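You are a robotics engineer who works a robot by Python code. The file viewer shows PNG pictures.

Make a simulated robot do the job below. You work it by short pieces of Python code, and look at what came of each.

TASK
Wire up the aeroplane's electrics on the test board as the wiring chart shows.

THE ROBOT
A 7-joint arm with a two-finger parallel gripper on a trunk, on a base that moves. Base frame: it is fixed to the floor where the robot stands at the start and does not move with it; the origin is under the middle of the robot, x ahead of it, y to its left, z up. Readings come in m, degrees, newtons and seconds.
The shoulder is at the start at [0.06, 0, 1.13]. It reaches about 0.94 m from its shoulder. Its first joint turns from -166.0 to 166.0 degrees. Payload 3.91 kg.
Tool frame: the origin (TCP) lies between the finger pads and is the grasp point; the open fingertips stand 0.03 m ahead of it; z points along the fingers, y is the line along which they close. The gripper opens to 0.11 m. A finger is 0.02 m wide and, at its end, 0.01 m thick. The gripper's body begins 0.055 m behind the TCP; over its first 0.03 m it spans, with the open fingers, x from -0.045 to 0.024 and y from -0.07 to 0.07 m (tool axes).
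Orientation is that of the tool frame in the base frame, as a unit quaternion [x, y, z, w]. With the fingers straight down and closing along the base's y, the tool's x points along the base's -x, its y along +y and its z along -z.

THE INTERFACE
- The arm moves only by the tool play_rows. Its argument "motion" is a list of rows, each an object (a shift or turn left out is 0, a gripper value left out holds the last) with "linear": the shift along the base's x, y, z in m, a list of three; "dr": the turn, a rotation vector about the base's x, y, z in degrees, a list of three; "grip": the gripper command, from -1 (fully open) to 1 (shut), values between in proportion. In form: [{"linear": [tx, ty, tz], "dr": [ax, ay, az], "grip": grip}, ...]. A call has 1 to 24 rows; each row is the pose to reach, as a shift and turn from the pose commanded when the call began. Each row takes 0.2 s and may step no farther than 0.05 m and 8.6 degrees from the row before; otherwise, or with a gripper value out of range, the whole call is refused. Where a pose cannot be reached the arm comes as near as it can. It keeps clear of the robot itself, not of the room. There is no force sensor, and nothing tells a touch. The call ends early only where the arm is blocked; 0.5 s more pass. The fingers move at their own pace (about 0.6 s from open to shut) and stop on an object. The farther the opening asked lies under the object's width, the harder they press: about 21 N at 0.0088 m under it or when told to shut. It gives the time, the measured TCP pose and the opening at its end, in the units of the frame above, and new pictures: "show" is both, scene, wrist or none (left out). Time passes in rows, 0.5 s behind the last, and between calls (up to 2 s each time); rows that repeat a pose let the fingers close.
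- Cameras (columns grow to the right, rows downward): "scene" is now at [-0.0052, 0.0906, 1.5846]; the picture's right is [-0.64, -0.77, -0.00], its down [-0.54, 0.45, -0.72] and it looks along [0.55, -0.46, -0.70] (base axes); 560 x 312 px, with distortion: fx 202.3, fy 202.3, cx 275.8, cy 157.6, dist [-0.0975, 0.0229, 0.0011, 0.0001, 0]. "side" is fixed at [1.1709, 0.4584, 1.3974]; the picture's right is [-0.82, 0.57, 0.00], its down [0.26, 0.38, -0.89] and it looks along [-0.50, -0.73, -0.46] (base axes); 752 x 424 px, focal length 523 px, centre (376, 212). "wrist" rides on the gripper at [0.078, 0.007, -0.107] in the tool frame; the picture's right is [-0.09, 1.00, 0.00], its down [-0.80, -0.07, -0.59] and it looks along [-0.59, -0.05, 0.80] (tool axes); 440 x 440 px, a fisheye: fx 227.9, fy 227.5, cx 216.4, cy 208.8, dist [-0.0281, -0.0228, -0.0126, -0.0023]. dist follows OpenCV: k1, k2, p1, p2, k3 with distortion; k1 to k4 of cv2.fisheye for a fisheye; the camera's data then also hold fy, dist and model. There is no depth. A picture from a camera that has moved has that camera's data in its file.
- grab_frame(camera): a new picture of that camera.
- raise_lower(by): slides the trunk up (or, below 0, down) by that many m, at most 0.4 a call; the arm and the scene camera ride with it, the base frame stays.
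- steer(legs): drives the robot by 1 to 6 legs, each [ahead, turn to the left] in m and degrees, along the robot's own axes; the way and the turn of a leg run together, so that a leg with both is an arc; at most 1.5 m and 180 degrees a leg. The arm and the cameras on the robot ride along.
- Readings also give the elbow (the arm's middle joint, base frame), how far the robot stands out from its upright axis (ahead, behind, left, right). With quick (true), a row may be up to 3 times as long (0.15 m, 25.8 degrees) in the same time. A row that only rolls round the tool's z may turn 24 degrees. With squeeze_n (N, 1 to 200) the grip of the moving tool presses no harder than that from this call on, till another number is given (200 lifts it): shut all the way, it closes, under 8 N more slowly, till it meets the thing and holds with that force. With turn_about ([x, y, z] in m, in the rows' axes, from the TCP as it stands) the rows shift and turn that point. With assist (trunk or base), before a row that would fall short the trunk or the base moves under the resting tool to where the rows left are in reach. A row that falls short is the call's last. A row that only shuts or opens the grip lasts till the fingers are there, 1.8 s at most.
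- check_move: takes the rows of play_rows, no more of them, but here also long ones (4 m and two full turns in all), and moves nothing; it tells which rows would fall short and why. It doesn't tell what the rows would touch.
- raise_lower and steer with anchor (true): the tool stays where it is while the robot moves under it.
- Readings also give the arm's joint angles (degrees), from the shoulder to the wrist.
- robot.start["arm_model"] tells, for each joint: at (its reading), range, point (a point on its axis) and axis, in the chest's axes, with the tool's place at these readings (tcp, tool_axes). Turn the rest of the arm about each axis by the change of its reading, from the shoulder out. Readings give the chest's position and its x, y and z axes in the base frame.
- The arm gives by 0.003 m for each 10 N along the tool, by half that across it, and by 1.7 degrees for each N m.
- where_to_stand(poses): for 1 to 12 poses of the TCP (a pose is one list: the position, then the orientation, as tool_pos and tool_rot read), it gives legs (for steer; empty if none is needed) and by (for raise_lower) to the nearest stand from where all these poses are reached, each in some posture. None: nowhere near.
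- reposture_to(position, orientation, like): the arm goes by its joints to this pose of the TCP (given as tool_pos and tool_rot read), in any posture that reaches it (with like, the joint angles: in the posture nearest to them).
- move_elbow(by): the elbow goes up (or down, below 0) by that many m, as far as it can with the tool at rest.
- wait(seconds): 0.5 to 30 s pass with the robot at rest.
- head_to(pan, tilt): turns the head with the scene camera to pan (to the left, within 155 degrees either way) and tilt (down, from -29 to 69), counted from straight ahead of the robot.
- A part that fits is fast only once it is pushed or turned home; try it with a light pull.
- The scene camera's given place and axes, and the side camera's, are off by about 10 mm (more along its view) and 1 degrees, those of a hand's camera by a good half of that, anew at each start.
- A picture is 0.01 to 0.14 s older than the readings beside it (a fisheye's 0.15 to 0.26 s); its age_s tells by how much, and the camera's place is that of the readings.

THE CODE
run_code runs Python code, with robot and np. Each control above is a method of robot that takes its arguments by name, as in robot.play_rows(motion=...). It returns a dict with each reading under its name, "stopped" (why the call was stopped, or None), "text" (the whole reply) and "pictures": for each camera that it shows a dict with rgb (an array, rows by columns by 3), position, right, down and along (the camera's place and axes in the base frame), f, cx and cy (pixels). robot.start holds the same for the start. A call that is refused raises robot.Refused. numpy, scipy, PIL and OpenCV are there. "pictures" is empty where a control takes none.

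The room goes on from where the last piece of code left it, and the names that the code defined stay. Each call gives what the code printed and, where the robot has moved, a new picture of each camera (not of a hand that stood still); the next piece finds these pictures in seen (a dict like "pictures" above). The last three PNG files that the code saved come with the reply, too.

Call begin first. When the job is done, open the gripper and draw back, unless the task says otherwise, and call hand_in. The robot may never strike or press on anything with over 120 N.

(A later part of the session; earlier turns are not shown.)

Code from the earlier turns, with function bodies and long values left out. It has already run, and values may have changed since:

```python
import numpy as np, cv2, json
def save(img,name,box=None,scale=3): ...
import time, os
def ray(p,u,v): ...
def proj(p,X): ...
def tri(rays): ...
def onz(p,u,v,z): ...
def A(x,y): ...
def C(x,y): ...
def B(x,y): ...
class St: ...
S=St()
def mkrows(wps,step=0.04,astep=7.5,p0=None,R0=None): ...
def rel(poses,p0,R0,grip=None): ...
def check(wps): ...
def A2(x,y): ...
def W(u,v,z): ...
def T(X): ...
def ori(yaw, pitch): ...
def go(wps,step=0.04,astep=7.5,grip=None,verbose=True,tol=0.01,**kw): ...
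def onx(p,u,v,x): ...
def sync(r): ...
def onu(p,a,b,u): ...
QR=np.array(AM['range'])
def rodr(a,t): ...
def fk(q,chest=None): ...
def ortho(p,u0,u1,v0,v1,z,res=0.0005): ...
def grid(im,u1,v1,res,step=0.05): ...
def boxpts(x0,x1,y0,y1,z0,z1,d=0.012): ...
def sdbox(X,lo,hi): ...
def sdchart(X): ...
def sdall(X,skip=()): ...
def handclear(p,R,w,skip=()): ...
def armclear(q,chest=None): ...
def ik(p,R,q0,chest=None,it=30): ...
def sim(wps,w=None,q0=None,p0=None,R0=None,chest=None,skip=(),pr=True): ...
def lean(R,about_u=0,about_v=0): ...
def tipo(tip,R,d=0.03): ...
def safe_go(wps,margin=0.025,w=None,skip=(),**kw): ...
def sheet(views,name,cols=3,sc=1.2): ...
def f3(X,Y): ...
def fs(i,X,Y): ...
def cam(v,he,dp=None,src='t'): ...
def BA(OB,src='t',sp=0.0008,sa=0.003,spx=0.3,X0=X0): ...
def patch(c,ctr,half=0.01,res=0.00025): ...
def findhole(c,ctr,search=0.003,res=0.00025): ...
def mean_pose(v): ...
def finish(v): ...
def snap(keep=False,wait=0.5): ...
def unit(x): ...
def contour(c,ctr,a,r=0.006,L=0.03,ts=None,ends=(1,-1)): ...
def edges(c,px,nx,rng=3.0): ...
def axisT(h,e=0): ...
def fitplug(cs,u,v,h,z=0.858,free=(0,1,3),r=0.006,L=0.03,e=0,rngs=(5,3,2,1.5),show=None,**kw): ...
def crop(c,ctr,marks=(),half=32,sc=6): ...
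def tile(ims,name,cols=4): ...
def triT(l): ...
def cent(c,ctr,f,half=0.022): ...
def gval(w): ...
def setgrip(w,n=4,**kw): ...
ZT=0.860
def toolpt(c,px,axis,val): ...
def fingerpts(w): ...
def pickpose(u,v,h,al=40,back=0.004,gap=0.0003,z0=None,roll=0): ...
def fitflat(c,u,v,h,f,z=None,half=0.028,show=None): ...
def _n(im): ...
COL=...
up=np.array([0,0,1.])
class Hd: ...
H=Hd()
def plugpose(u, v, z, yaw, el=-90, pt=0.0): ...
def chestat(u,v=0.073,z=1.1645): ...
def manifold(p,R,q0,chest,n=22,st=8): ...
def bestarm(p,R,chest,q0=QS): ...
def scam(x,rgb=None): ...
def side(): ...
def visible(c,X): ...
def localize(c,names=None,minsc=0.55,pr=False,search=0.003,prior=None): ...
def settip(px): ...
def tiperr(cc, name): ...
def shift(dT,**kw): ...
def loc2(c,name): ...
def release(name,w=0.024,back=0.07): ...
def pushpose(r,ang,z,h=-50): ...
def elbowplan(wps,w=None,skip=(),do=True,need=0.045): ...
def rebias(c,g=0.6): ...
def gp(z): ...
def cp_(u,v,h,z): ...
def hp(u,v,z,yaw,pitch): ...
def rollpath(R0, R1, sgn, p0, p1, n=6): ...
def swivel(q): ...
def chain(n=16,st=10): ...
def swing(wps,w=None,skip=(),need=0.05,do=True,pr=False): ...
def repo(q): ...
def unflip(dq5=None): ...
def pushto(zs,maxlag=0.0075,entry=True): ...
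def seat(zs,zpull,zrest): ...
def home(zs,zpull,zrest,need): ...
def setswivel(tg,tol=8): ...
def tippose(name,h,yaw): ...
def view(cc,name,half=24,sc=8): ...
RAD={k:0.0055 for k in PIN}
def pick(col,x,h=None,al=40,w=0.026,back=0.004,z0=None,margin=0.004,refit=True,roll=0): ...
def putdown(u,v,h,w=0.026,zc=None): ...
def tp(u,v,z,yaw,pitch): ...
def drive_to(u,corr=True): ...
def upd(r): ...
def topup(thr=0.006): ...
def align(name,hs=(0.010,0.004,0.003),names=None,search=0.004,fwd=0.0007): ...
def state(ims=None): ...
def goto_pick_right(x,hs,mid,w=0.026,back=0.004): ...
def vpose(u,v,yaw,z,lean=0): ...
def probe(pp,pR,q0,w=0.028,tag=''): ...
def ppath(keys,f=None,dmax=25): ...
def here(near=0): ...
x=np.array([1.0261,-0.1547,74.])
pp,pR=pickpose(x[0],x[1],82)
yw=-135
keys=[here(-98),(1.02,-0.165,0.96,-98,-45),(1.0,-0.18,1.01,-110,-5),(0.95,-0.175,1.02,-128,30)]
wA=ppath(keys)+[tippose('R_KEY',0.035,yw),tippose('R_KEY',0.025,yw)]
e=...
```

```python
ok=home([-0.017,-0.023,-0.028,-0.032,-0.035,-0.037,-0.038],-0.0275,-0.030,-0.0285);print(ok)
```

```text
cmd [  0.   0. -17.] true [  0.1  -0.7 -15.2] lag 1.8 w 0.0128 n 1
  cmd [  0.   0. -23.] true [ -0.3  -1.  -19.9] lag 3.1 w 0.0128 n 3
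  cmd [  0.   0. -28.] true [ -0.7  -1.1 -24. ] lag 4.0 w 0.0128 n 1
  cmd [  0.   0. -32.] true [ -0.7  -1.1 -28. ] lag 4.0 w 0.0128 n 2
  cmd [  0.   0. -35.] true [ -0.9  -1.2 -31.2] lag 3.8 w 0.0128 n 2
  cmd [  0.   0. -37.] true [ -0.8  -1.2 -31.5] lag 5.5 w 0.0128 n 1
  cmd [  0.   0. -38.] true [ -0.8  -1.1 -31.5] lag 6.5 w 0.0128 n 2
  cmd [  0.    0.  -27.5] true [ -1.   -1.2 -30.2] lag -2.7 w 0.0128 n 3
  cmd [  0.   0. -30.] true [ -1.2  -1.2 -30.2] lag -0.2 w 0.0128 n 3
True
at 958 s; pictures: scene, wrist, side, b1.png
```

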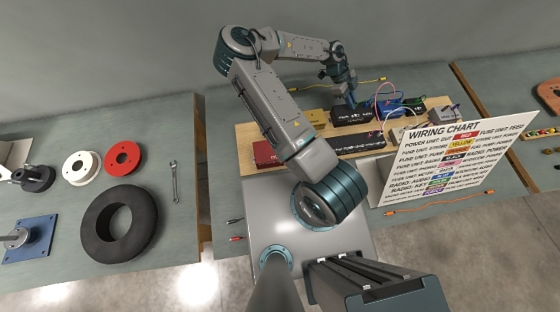

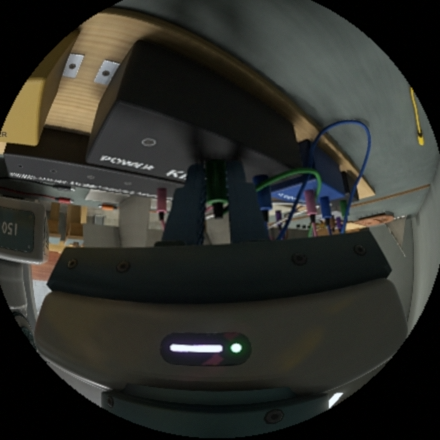

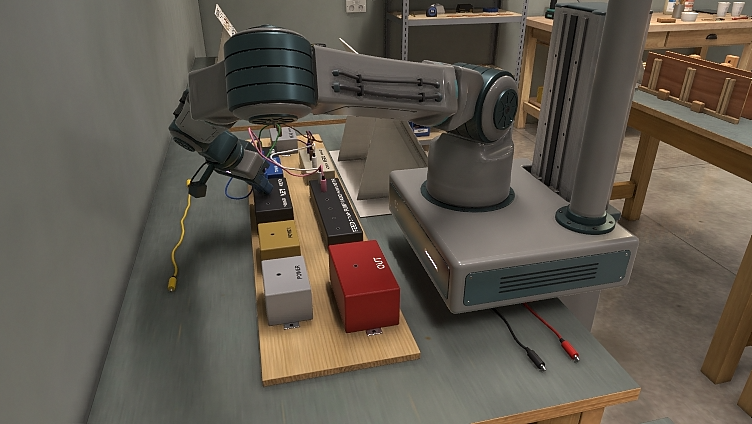

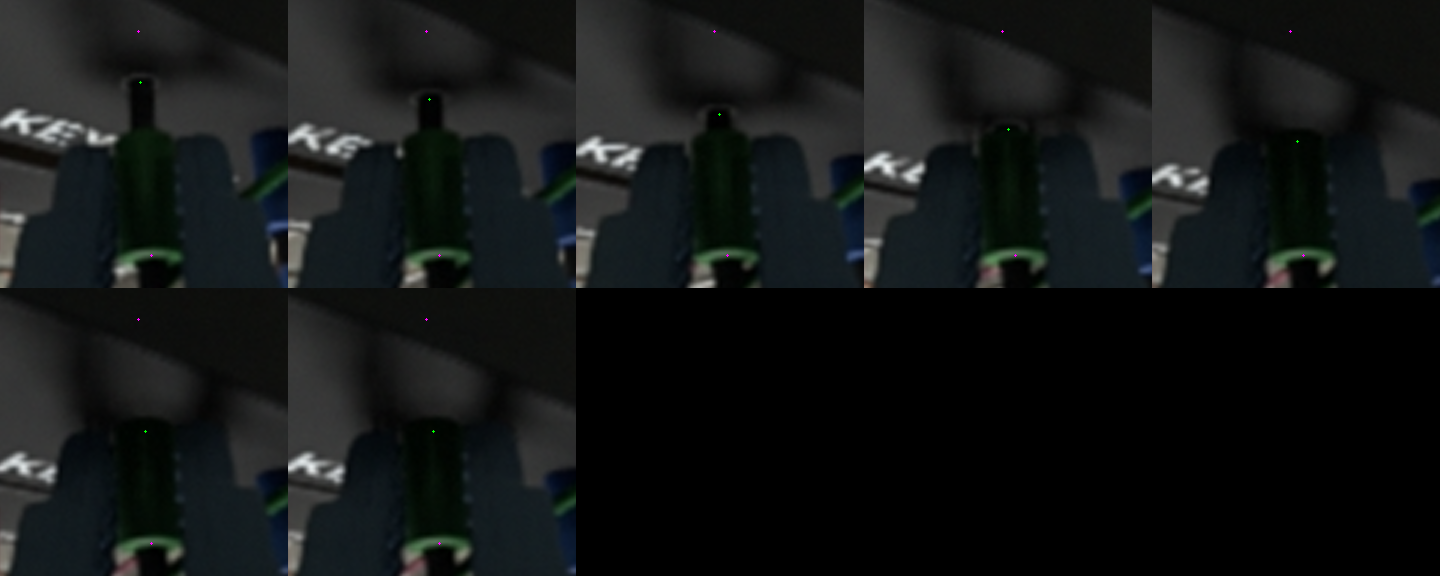

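```python
pushto([-0.0375,-0.032],entry=False,maxlag=0.009);os.remove('b.png')
release('R_KEY',w=0.026,back=0.05)
c=snap();save(c['rgb'],'w.png',(110,50,350,260),4)
safe_go([(S.cp+0.07*up,S.cR)],step=0.03,margin=0.01)
s=side();save(s['rgb'],'s.png',(150,60,370,280),4)
```

```text
cmd [  0.    0.  -37.5] true [ -0.6  -0.9 -31.3] lag 6.2 w 0.0128 n 2
  cmd [  0.   0. -32.] true [ -0.4  -0.8 -31.3] lag 0.7 w 0.0128 n 2
at T [ 0.9438 -0.1344  1.0677] err mm [0.5 1.  1.1] 0.23 w 0.0257 q [-36.8  66.1 -79.2 108.   27.6  63.8  85.4]
at 964 s; pictures: scene, wrist, side, w.png, s.png
```

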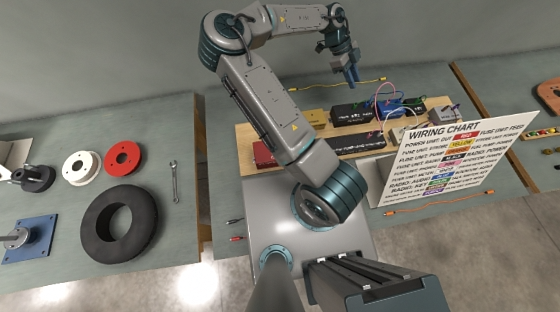

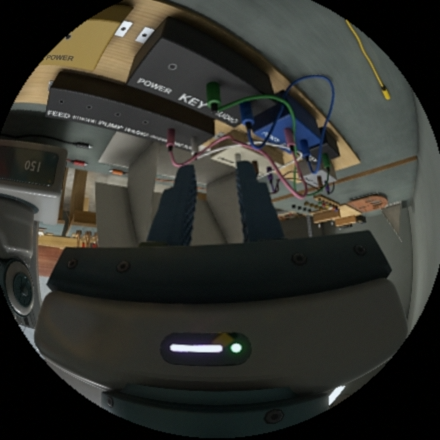

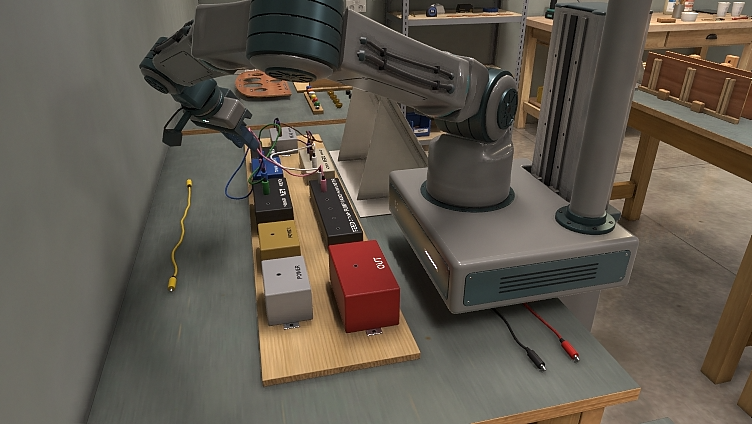

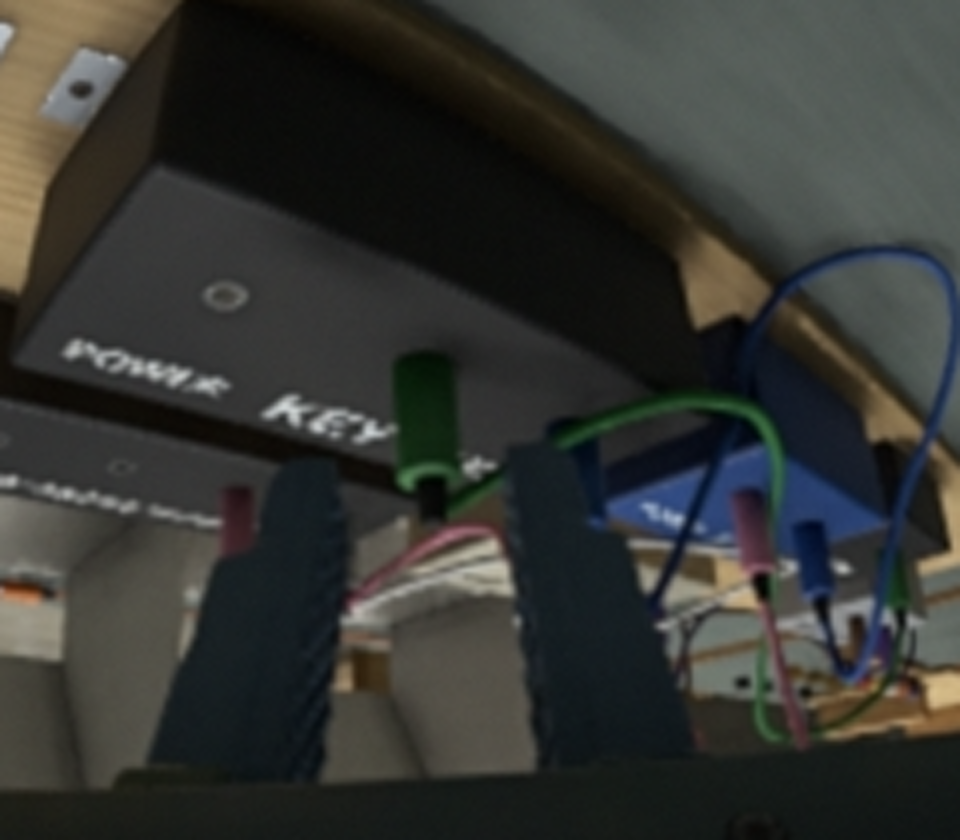

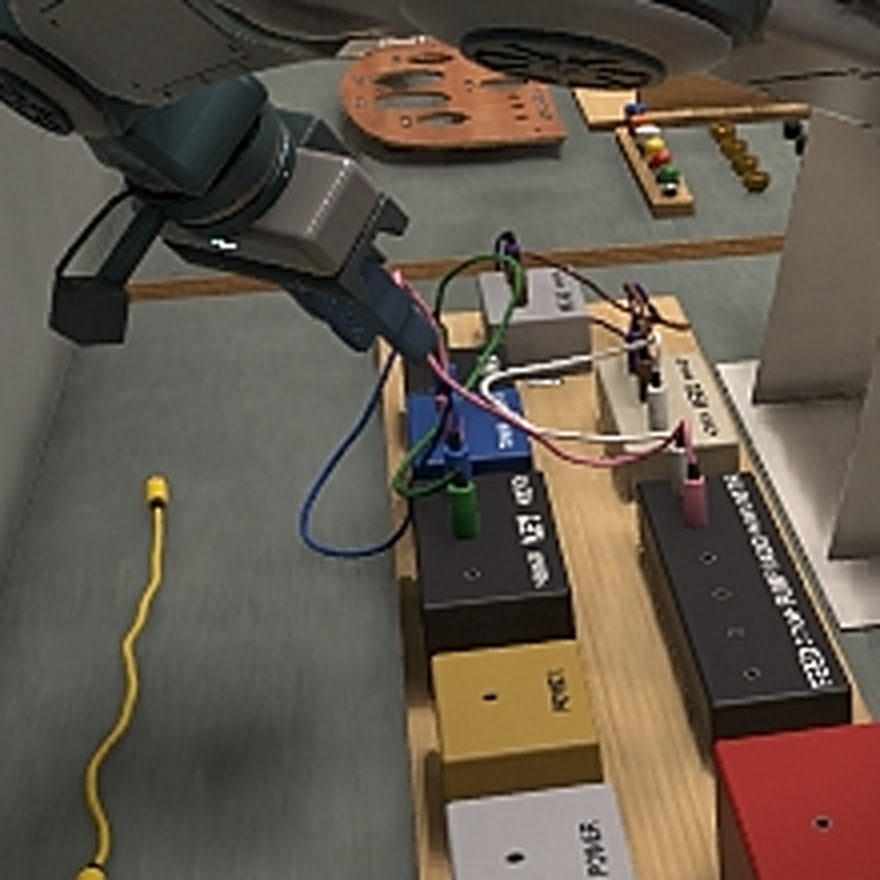

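```python
def chest_at(u,v=None):
    t=T(np.array(S.r['chest position']));return (W(u,t[1] if v is None else v,1.164),np.array(S.r['chest axes']).T)
def best(p,R,ch,w=0.012,n=9):
    out=[]
    for q3 in np.linspace(-100,20,n):
      for q7 in (20,120,-80):
        q,e=ik(p,R,[-0.4*q3-45,60,q3,100,-0.8*q3,50,q7],ch,it=60)
        if e<0.001 and q[5]>0:
            lim=np.minimum(q-QR[:,0],QR[:,1]-q).min();ac=armclear(q,ch);out.append((min(ac[0],0.07)+0.002*min(lim,15),np.round(q),round(swivel(q)),ac))
    return max(out,key=lambda r:r[0])[1:] if out else None
Hs=(H.tip.copy(),H.c.copy());H.tip=np.array([0.0125,0.0005,0.0485]);H.c=H.tip-0.022*H.a
for u in(0.2,0.27,0.33):
    ch=chest_at(u);print('base',u)
    print(' pickR',best(*pickpose(0.597,-0.089,-90),ch))
    print(' pickL',best(*pickpose(0.563,0.354,92),ch))
    print(' pick2',best(*pickpose(0.60,0.13,110),ch))
    print(' F_RADIO',best(*tippose('F_RADIO',-0.01,-100),ch))
    print(' R_POW',best(*tippose('R_POW',-0.01,-90),ch))
for yw in(-70,-80,-90,-100,-110,-120): print(yw,handclear(*tippose('F_RADIO',-0.011,yw),0.024,()),handclear(*tippose('R_POW',-0.011,yw),0.024,()))
```

```text
base 0.2
 pickR (array([ -52.,   75.,  -53.,  132.,   36.,    8., -105.]), 57, (0.0981, 'power'))
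 pickL (array([ -1.,  54.,  18., 134., 111.,  38., -14.]), -16, (0.0991, 'table'))
 pick2 (array([-14.,  61., -34., 118.,  70.,  79.,  -7.]), 31, (0.0393, 'chart'))
 F_RADIO (array([-37.,  95., -86.,  93.,  65.,  59.,  53.]), 91, (0.1009, 'power'))
 R_POW (array([-29.,  95., -90.,  68.,  61.,  65.,  59.]), 93, (0.1063, 'power'))
base 0.27
 pickR (array([-18.,  54., -14., 143., -99.,  38.,  23.]), 13, (0.098, 'power'))
 pickL (array([  3.,  57.,  25., 144., 129.,  39., -36.]), -23, (0.0991, 'table'))
 pick2 (array([-22.,  66., -43., 130.,  76.,  85., -20.]), 42, (0.0392, 'chart'))
 F_RADIO (array([-42.,  94., -83., 109.,  69.,  53.,  43.]), 89, (0.1026, 'power'))
 R_POW (array([-38.,  94., -87.,  88.,  65.,  58.,  49.]), 91, (0.1092, 'power'))
base 0.33
 pickR None
 pickL None
 pick2 (array([ 11.,  53., -11., 139.,  63.,  51., -18.]), 10, (0.0392, 'chart'))
 F_RADIO (array([-46.,  91., -81., 120.,  74.,  47.,  35.]), 86, (0.1066, 'power'))
 R_POW (array([-44.,  93., -86., 102.,  69.,  53.,  41.]), 89, (0.1137, 'power'))
-70 {'finger': (0.0046, 'fuse'), 'body': (0.0157, 'chart'), 'cam': (0.0418, 'fuse'), 'wrist': (0.0487, 'chart')} {'finger': (0.0045, 'radio'), 'body': (0.0656, 'pump'), 'cam': (0.0465, 'pump'), 'wrist': (0.0896, 'pump')}
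-80 {'finger': (0.0046, 'fuse'), 'body': (0.0232, 'chart'), 'cam': (0.0418, 'fuse'), 'wrist': (0.0627, 'chart')} {'finger': (0.0045, 'radio'), 'body': (0.0656, 'pump'), 'cam': (0.0465, 'pump'), 'wrist': (0.0896, 'pump')}
-90 {'finger': (0.0046, 'fuse'), 'body': (0.0343, 'chart'), 'cam': (0.0426, 'fuse'), 'wrist': (0.0759, 'chart')} {'finger': (0.0045, 'radio'), 'body': (0.0656, 'pump'), 'cam': (0.0465, 'pump'), 'wrist': (0.0896, 'pump')}
-100 {'finger': (0.0046, 'fuse'), 'body': (0.0427, 'radio'), 'cam': (0.0346, 'pump'), 'wrist': (0.0847, 'fuse')} {'finger': (0.0045, 'radio'), 'body': (0.0656, 'pump'), 'cam': (0.0465, 'pump'), 'wrist': (0.0896, 'pump')}
-110 {'finger': (0.0046, 'fuse'), 'body': (0.0404, 'radio'), 'cam': (0.0263, 'pump'), 'wrist': (0.0787, 'pump')} {'finger': (0.0045, 'radio'), 'body': (0.0656, 'pump'), 'cam': (0.0495, 'pump'), 'wrist': (0.09, 'pump')}
-120 {'finger': (0.0046, 'fuse'), 'body': (0.0404, 'radio'), 'cam': (0.0263, 'pump'), 'wrist': (0.0727, 'radio')} {'finger': (0.0045, 'radio'), 'body': (0.0656, 'pump'), 'cam': (0.0643, 'pump'), 'wrist': (0.0921, 'pump')}
at 964 s; pictures: none, as the robot has not moved
```

```python
wv=[hp(0.95,-0.05,1.10,-115,25),hp(0.95,0.12,1.12,-90,0)]
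sim(wv)
if safe_go(wv,step=0.035):
    topup(0.002);drive_to(0.20)
    c=snap();s=side()
    save(grid(ortho(s,0.44,0.76,-0.2,0.44,ZT+0.005,0.0006),0.44,0.76,-0.2,0.44,0.0006) if False else ortho(s,0.44,0.76,-0.2,0.44,ZT+0.005,0.0006),'o.png',scale=1)
    save(ortho(c,0.44,0.76,-0.2,0.44,ZT+0.005,0.0006),'o2.png',scale=1)
print(here(-90),S.q,swivel(S.q))
```

```text
sim: ikerr 0.0 q [-74.  29. -84. 120.  33.  61.  64.] {'finger': (0.0925, 'plug R_KEY'), 'body': (0.1197, 'wall'), 'cam': (0.0851, 'wall'), 'wrist': (0.0673, 'wall'), 'arm': (0.0753, 'wall')}
at T [0.95   0.1206 1.1525] err mm [ 0.5 -1.   0.9] 0.35 w 0.0257 q [-74.6  29.5 -84.3 119.3  33.4  62.   64. ]
base None [0.2018 0.0738 1.1653] heading 0.26
[  0.6494   0.1206   1.1209 -89.7766   0.1886] [-74.6  29.5 -84.3 119.3  33.4  62.   64. ] 33.13317206927686
at 969 s; pictures: scene, wrist, side, o.png, o2.png
```

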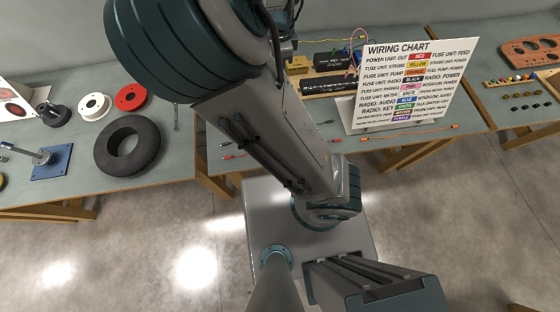

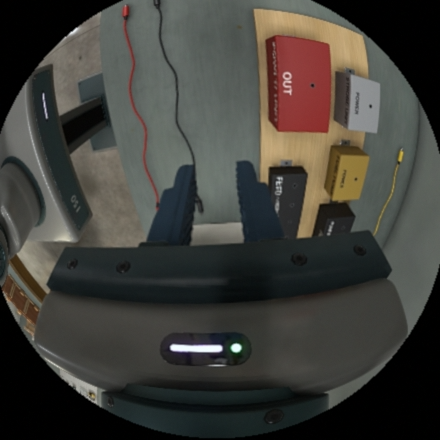

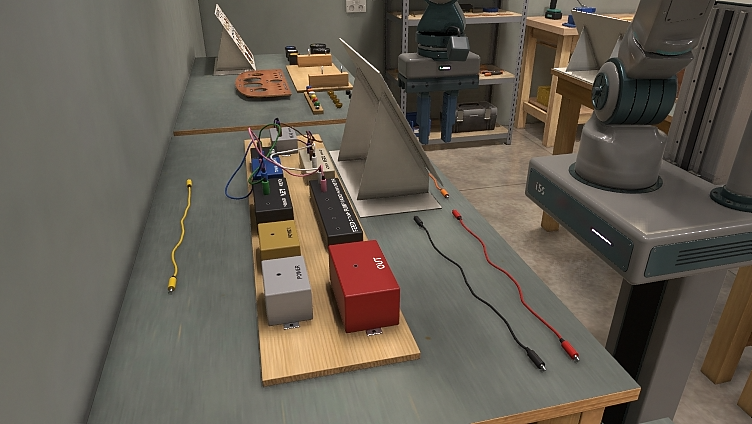

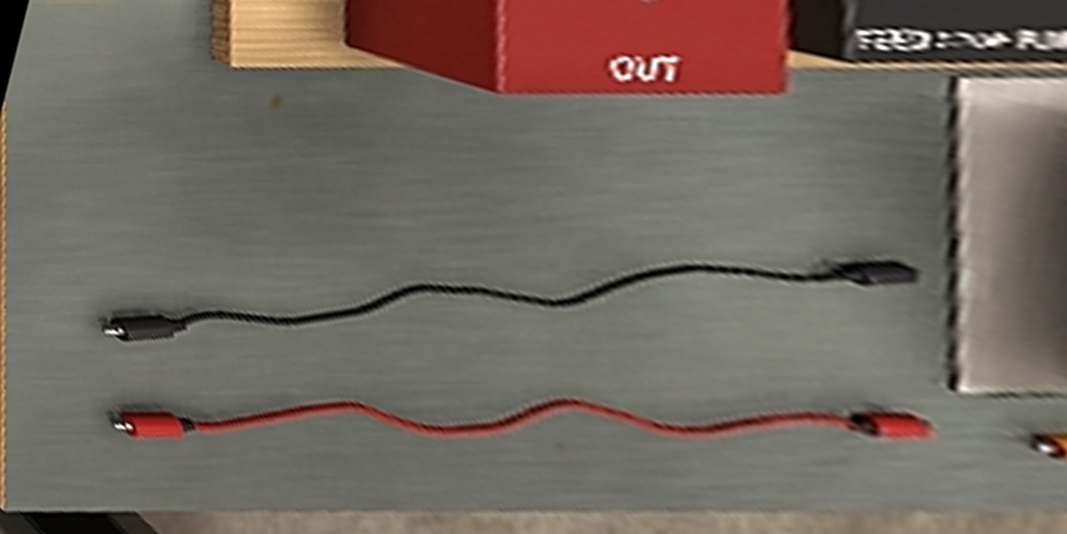

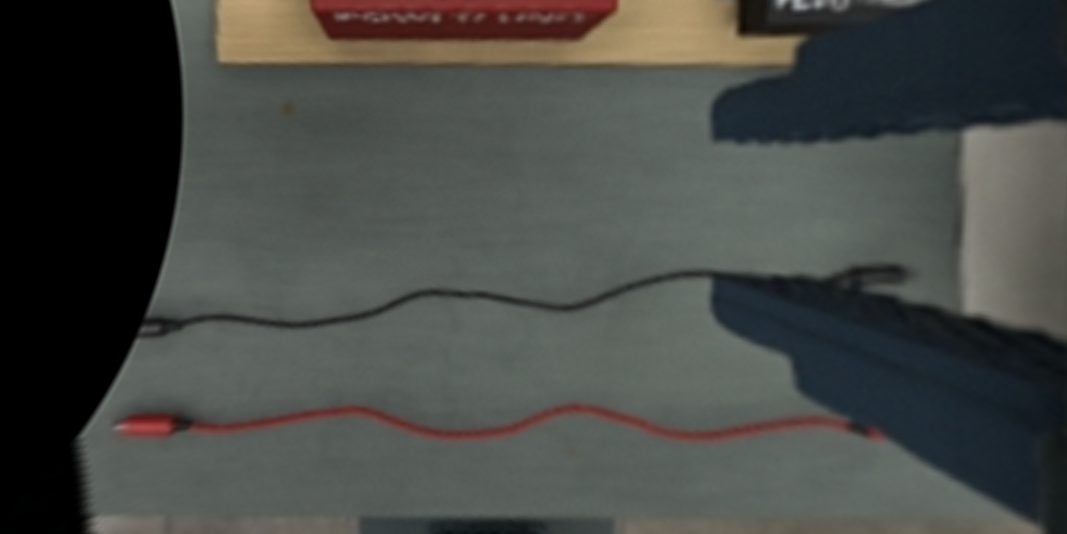

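```python
x=np.array([0.563,0.354,92.])
pp,pR=pickpose(*x)
wv=[hp(0.62,0.25,1.05,-89,-25),(pp+0.07*up,pR)]
sim(wv+[(pp,pR)])
if safe_go(wv,step=0.03):
    c=snap();sh=[];x,sc=fitflat(c,*x,COL['black'],z=ZT+RAD['black'],show=sh);print(x,sc,swivel(S.q));tile(sh,'a.png')
```

```text
sim: ikerr 0.0 q [-47.  58. -30. 134. 115.  76.   4.] {'finger': (0.0003, 'table'), 'body': (0.0281, 'table'), 'cam': (0.1423, 'table'), 'wrist': (0.0626, 'table'), 'arm': (0.0991, 'table')}
at T [0.5616 0.3342 0.9555] err mm [-2.1  0.7 -1.7] 0.25 w 0.0257 q [-50.7  46.  -34.8 138.1 107.7  72.1  11.3]
[ 0.5642  0.346  95.    ] 0.52 24.97464475159772
at 972 s; pictures: scene, wrist, side, a.png
```

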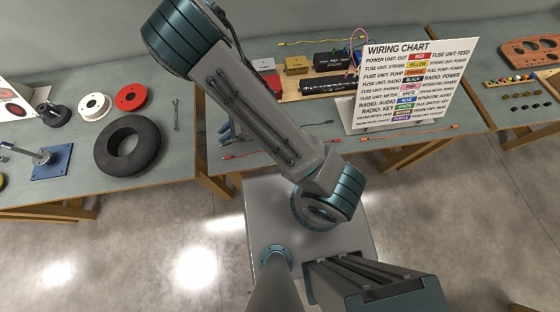

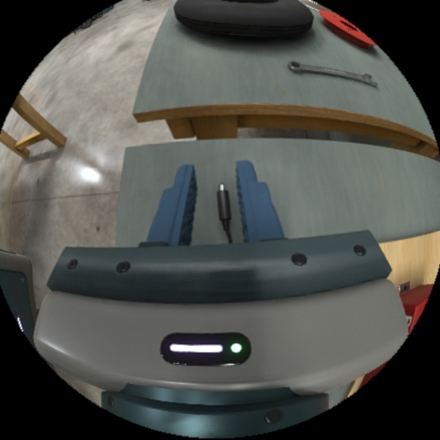

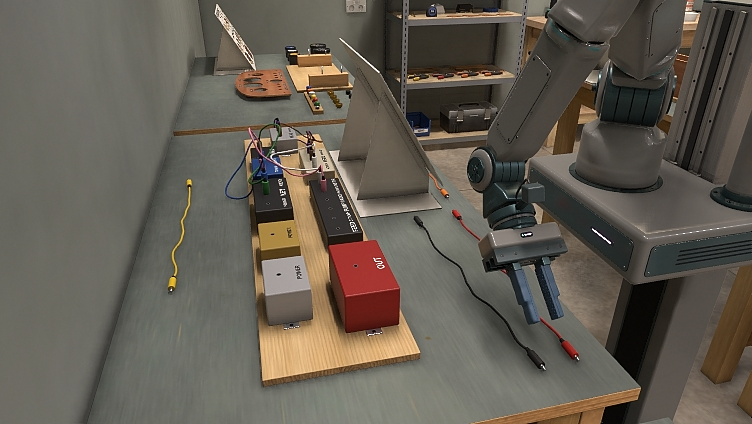

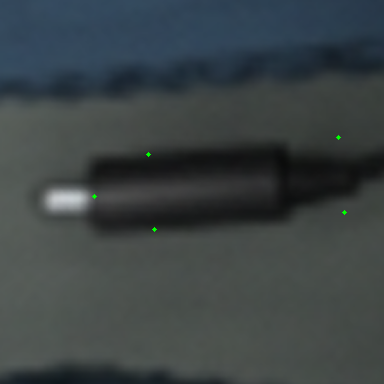

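```python
x=np.array([0.5636,0.3544,94.]);pp,pR=pickpose(*x)
topup(0.003)
safe_go([(pp+0.022*up,pR)],margin=0.004,step=0.02);c=snap();rebias(c,0.6);s=side()
def markflat(c,x,col,half=0.028):
    z=ZT+RAD[col];im,n=patch(c,np.array([x[0],x[1],z]),half)
    o=cv2.resize(np.clip(im*1.4,0,255).astype(np.uint8),(560,560),interpolation=cv2.INTER_CUBIC);a=axisT(x[2])[:2];b=np.array([-a[1],a[0]])
    for sa,sb in((1,1),(1,-1),(-1,1),(-1,-1),(1.6,0)):
        q=sa*0.014*a+sb*0.0055*b;cv2.circle(o,(int(280-q[1]/half*279),int(280-q[0]/half*279)),2,(0,255,0),-1)
    return o
tile([markflat(c,x,'black'),markflat(s,x,'black')],'a.png')
```

```text
at T [0.5622 0.3344 0.9082] err mm [-2.8  0.5 -1. ] 0.4 w 0.0257 q [-48.2  54.8 -31.5 134.7 111.3  75.2   6.1]
at 974 s; pictures: scene, wrist, side, a.png
```

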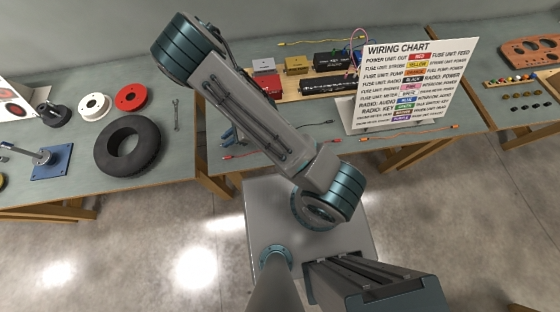

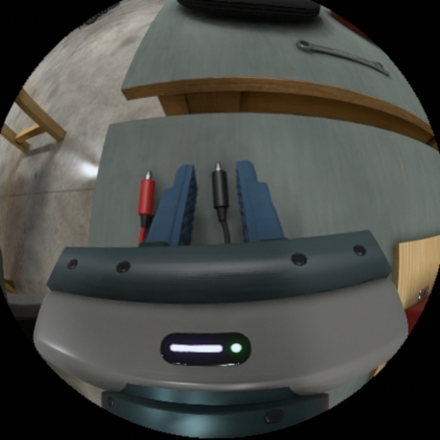

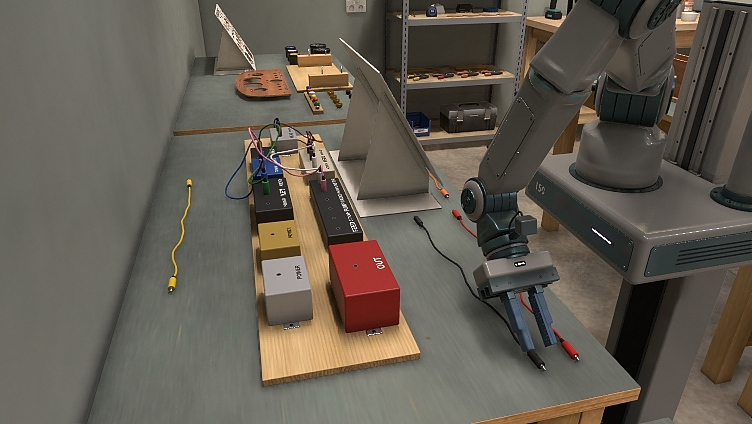

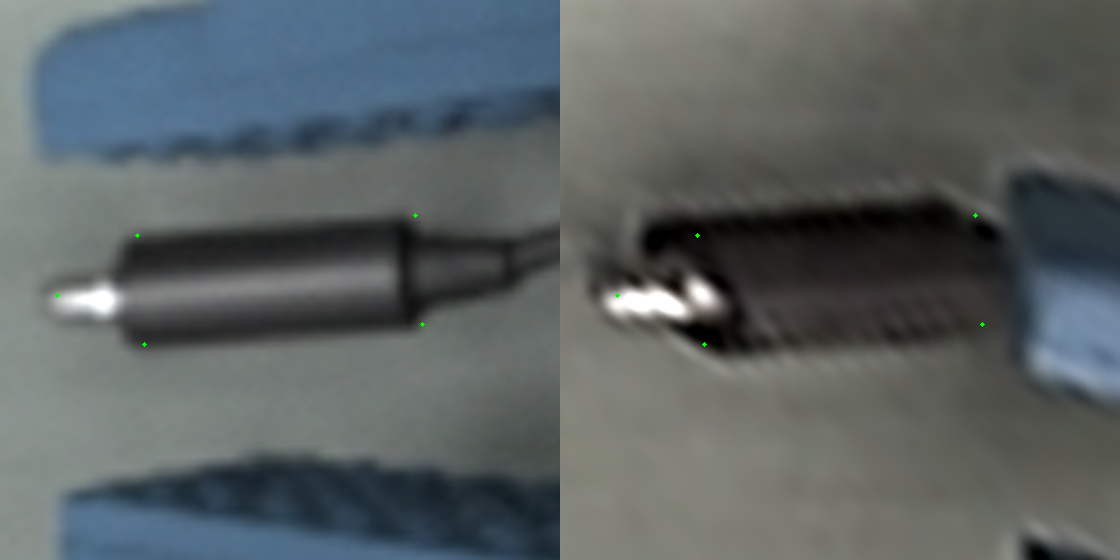

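```python
ok=pick('black',[0.5633,0.3553,94.5],refit=False);print(ok)
```

```text
at pick: off [0.4 0.8 0.9]
width 0.0109
in hand [-0.0041 -0.0004  0.0296] heading off 0.0 0
tip px [[214.6315 153.2276]] (crop: col=171+x/5, row=120+y/5)
True
at 981 s; pictures: scene, wrist, side, a.png
```

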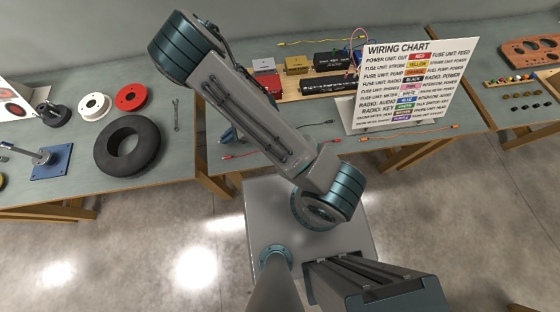

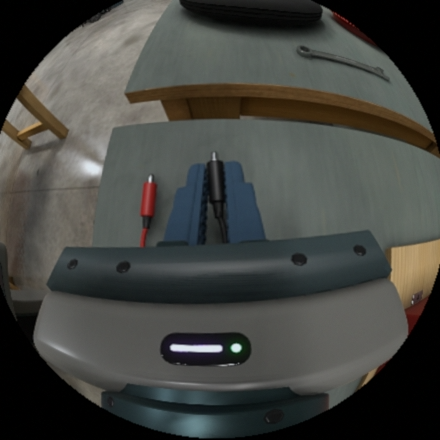

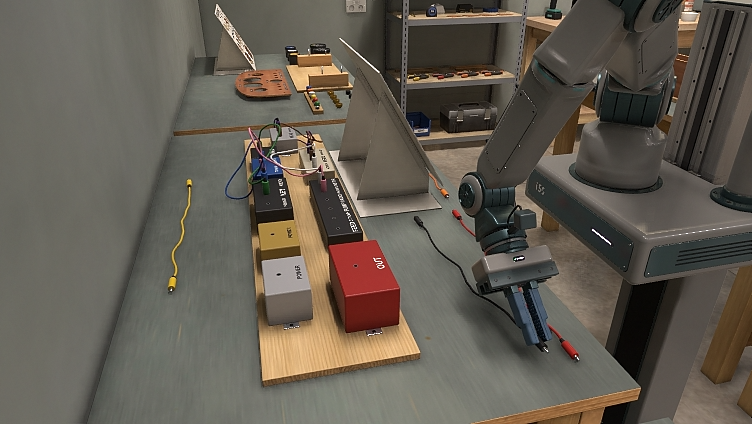

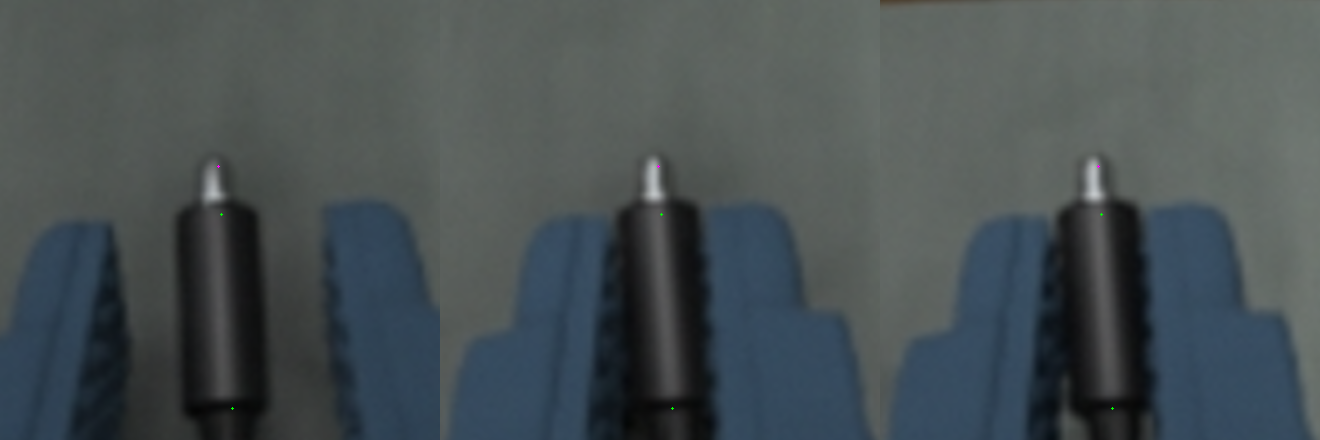

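```python
settip((214.1,150.4));H.c=H.tip-0.022*H.a
keys=[here(-86),(0.58,0.32,0.96,-88,-45),(0.62,0.24,1.06,-95,-10),(0.65,0.17,1.17,-120,25),(0.655,0.17,1.29,-140,40)]
wA=ppath(keys);sim(wA)
if safe_go(wA,step=0.025,astep=6):
    c=snap(wait=1.5);s=side();save(s['rgb'],'s.png',(330,0,600,380),2.5);save(c['rgb'],'w.png',scale=2)
```

```text
tip [0.0112 0.     0.0479] along 0.02382208457106125
sim: ikerr 0.0143 q [-55.  32. -54.  78.   0. 112. 138.] {'finger': (0.0466, 'table'), 'body': (0.0764, 'table'), 'cam': (0.1824, 'power'), 'wrist': (0.1113, 'table'), 'arm': (0.1407, 'power')}
NOT GOING 0.0143 [-55.  32. -54.  78.   0. 112. 138.] {'finger': (0.0466, 'table'), 'body': (0.0764, 'table'), 'cam': (0.1824, 'power'), 'wrist': (0.1113, 'table'), 'arm': (0.1407, 'power')}
at 981 s; pictures: none, as the robot has not moved
```

```python
for last in[(0.66,0.17,1.29,-130,25),(0.66,0.17,1.29,-120,30),(0.68,0.17,1.30,-140,20),(0.66,0.17,1.29,-110,40)]:
    keys=[here(-86),(0.58,0.32,0.96,-88,-45),(0.62,0.24,1.06,-95,-10),(0.65,0.17,1.17,-110,15),last]
    sim(ppath(keys))
```

```text
sim: ikerr 0.0001 q [-70.  44. -90.  82.  21. 106. 111.] {'finger': (0.0466, 'table'), 'body': (0.0764, 'table'), 'cam': (0.1824, 'power'), 'wrist': (0.1113, 'table'), 'arm': (0.1407, 'power')}
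sim: ikerr 0.0001 q [-73.  44. -89.  82.  15. 103. 104.] {'finger': (0.0466, 'table'), 'body': (0.0764, 'table'), 'cam': (0.1824, 'power'), 'wrist': (0.1113, 'table'), 'arm': (0.1407, 'power')}
sim: ikerr 0.0001 q [-64.  44. -90.  77.  27. 110. 119.] {'finger': (0.0466, 'table'), 'body': (0.0764, 'table'), 'cam': (0.1824, 'power'), 'wrist': (0.1113, 'table'), 'arm': (0.1407, 'power')}
sim: ikerr 0.0001 q [-76.  47. -89.  83.   8. 100.  97.] {'finger': (0.0466, 'table'), 'body': (0.0764, 'table'), 'cam': (0.1824, 'power'), 'wrist': (0.1113, 'table'), 'arm': (0.1407, 'power')}
at 981 s; pictures: none, as the robot has not moved
```

```python
keys=[here(-86),(0.58,0.32,0.96,-88,-45),(0.62,0.24,1.06,-95,-10),(0.65,0.17,1.17,-110,15),(0.66,0.17,1.29,-120,30)]
if safe_go(ppath(keys),step=0.025,astep=6):
    c=snap(wait=1.5);s=side();save(s['rgb'],'s.png',(330,0,600,380),2.5);save(c['rgb'],'w.png',scale=2)
```

```text
at T [0.6682 0.1871 1.3149] err mm [-0.8  1.5 -0.5] 0.47 w 0.0109 q [-73.3  44.6 -90.   82.9  15.5 103.3 104.1]
at 988 s; pictures: scene, wrist, side, s.png, w.png
```

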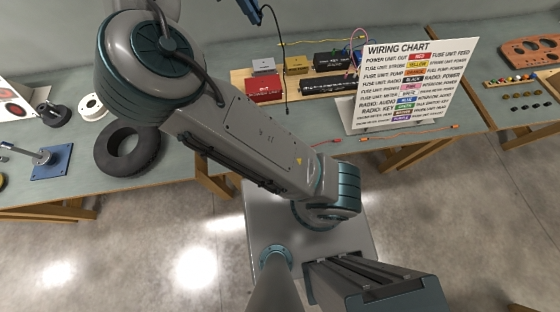

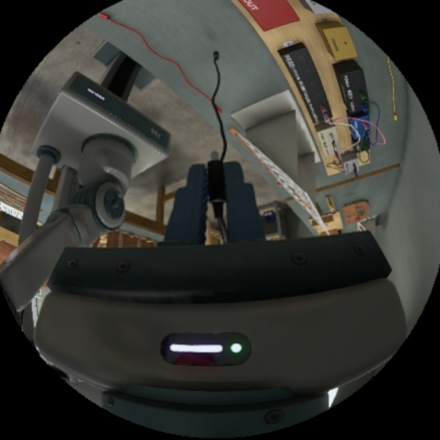

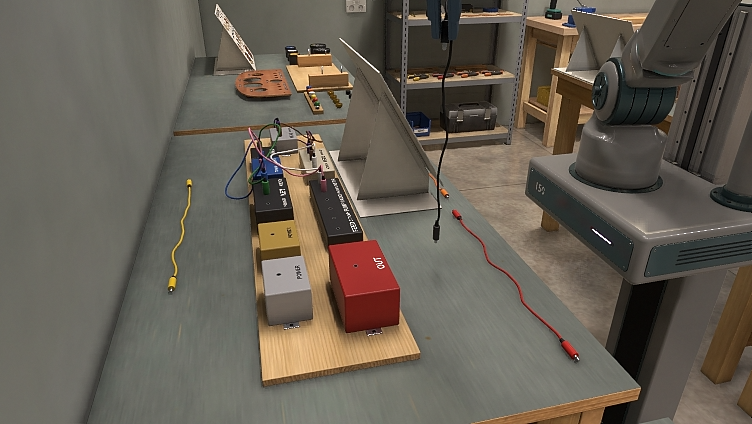

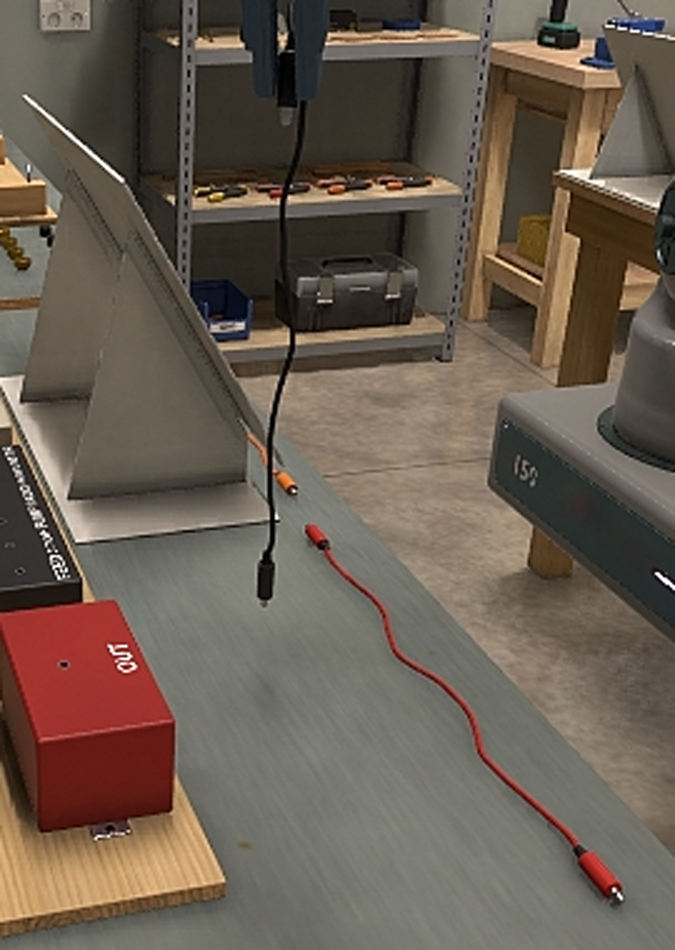

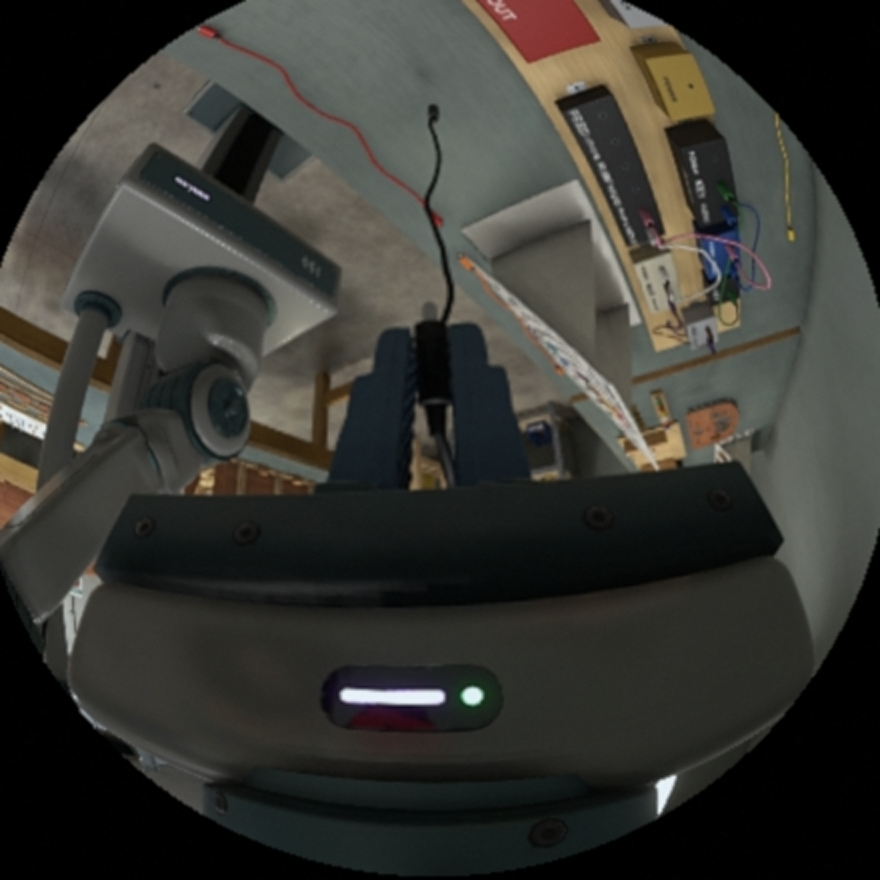

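```python
X,er=triT([ray(s,330+264/2.5,605/2.5),ray(c,433/2,103/2)]);print(X,er)
k0=here(-120);off=X-k0[:3];print(off)
tgt=np.array([0.60,0.175,ZT-0.002])-off
keys=[k0,(tgt[0],tgt[1],k0[2]-0.02,-120,30)]
safe_go(ppath(keys),step=0.012);upd(robot.wait(seconds=1.0))
keys=[keys[-1],(*tgt,-120,30),(tgt[0]+0.02,tgt[1]-0.05,tgt[2]-0.025,-130,30),(tgt[0]+0.045,tgt[1]-0.12,tgt[2]-0.075,-135,32),(0.72,0.03,1.09,-135,35)]
sim(ppath(keys))
if safe_go(ppath(keys),step=0.015):
    c=snap();s=side();save(s['rgb'],'s.png',(290,60,560,360),3)
```

```text
[0.6227 0.0865 0.9144] [0.0015, 0.0015]
[-0.0373 -0.0835 -0.3756]
at T [0.6471 0.274  1.2955] err mm [ 0.8 -0.1  0.1] 0.3 w 0.0109 q [-79.1  48.9 -88.7  79.8  21.3 108.7 111.9]
sim: ikerr 0.0 q [-48.  63. -78.  90.  28.  86. 104.] {'finger': (0.15, 'power'), 'body': (0.1696, 'chart'), 'cam': (0.1915, 'power'), 'wrist': (0.2119, 'chart'), 'arm': (0.2296, 'table')}
at T [0.7341 0.0455 1.1149] err mm [-0.2  1.2  1.2] 0.36 w 0.0109 q [-48.1  62.4 -77.3  89.8  27.2  86.1 104.4]
at 999 s; pictures: scene, wrist, side, s.png
```

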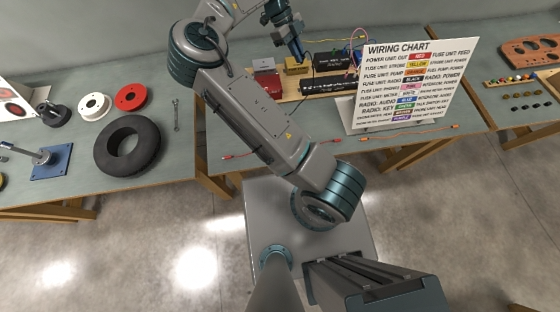

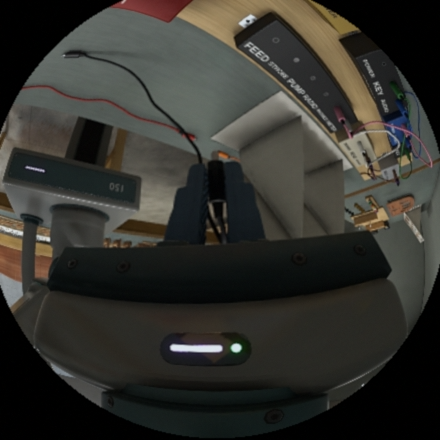

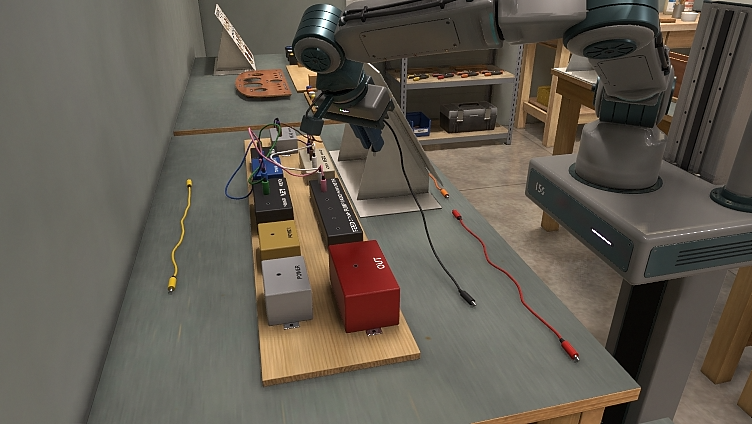

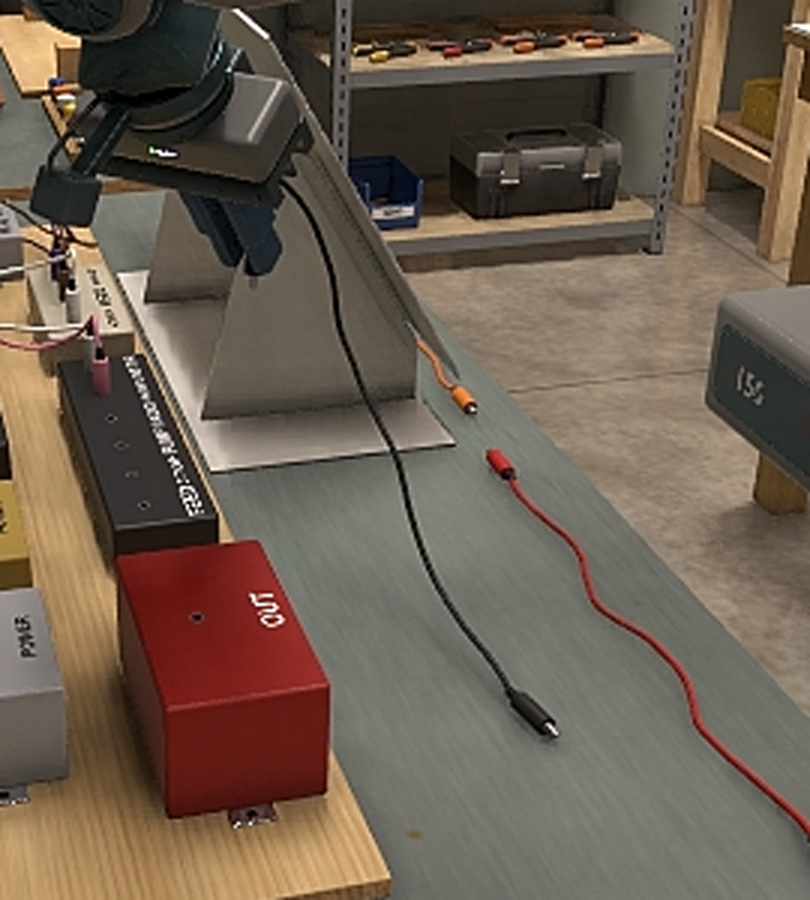

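```python
yw=-100;topup(0.003)
keys=[here(-135),(0.76,-0.05,1.04,-118,38),(0.782,-0.13,1.0,-102,40)]
wA=ppath(keys)+[tippose('F_RADIO',0.04,yw),tippose('F_RADIO',0.025,yw)]
sim(wA);sim(wA+[tippose('F_RADIO',-0.012,yw)])
if safe_go(wA,step=0.018,astep=6,margin=0.02):
    c=snap();s=side();save(s['rgb'],'s.png',(260,100,530,340),3);save(c['rgb'],'w.png',scale=2)
```

```text
sim: ikerr 0.0 q [-31.  71. -64.  94.  27.  43.  73.] {'finger': (0.0325, 'plug F_PHONES'), 'body': (0.0497, 'chart'), 'cam': (0.0648, 'pump'), 'wrist': (0.0917, 'chart'), 'arm': (0.1221, 'chart')}
sim: ikerr 0.0 q [-30.  74. -62.  93.  29.  41.  75.] {'finger': (0.0023, 'fuse'), 'body': (0.0404, 'radio'), 'cam': (0.0325, 'pump'), 'wrist': (0.0824, 'fuse'), 'arm': (0.1196, 'chart')}
at T [ 0.7867 -0.131   0.9762] err mm [1.1 1.  0.3] 0.34 w 0.0109 q [-31.6  71.1 -64.4  94.2  28.2  42.9  72.7]
at 1003 s; pictures: scene, wrist, side, s.png, w.png
```

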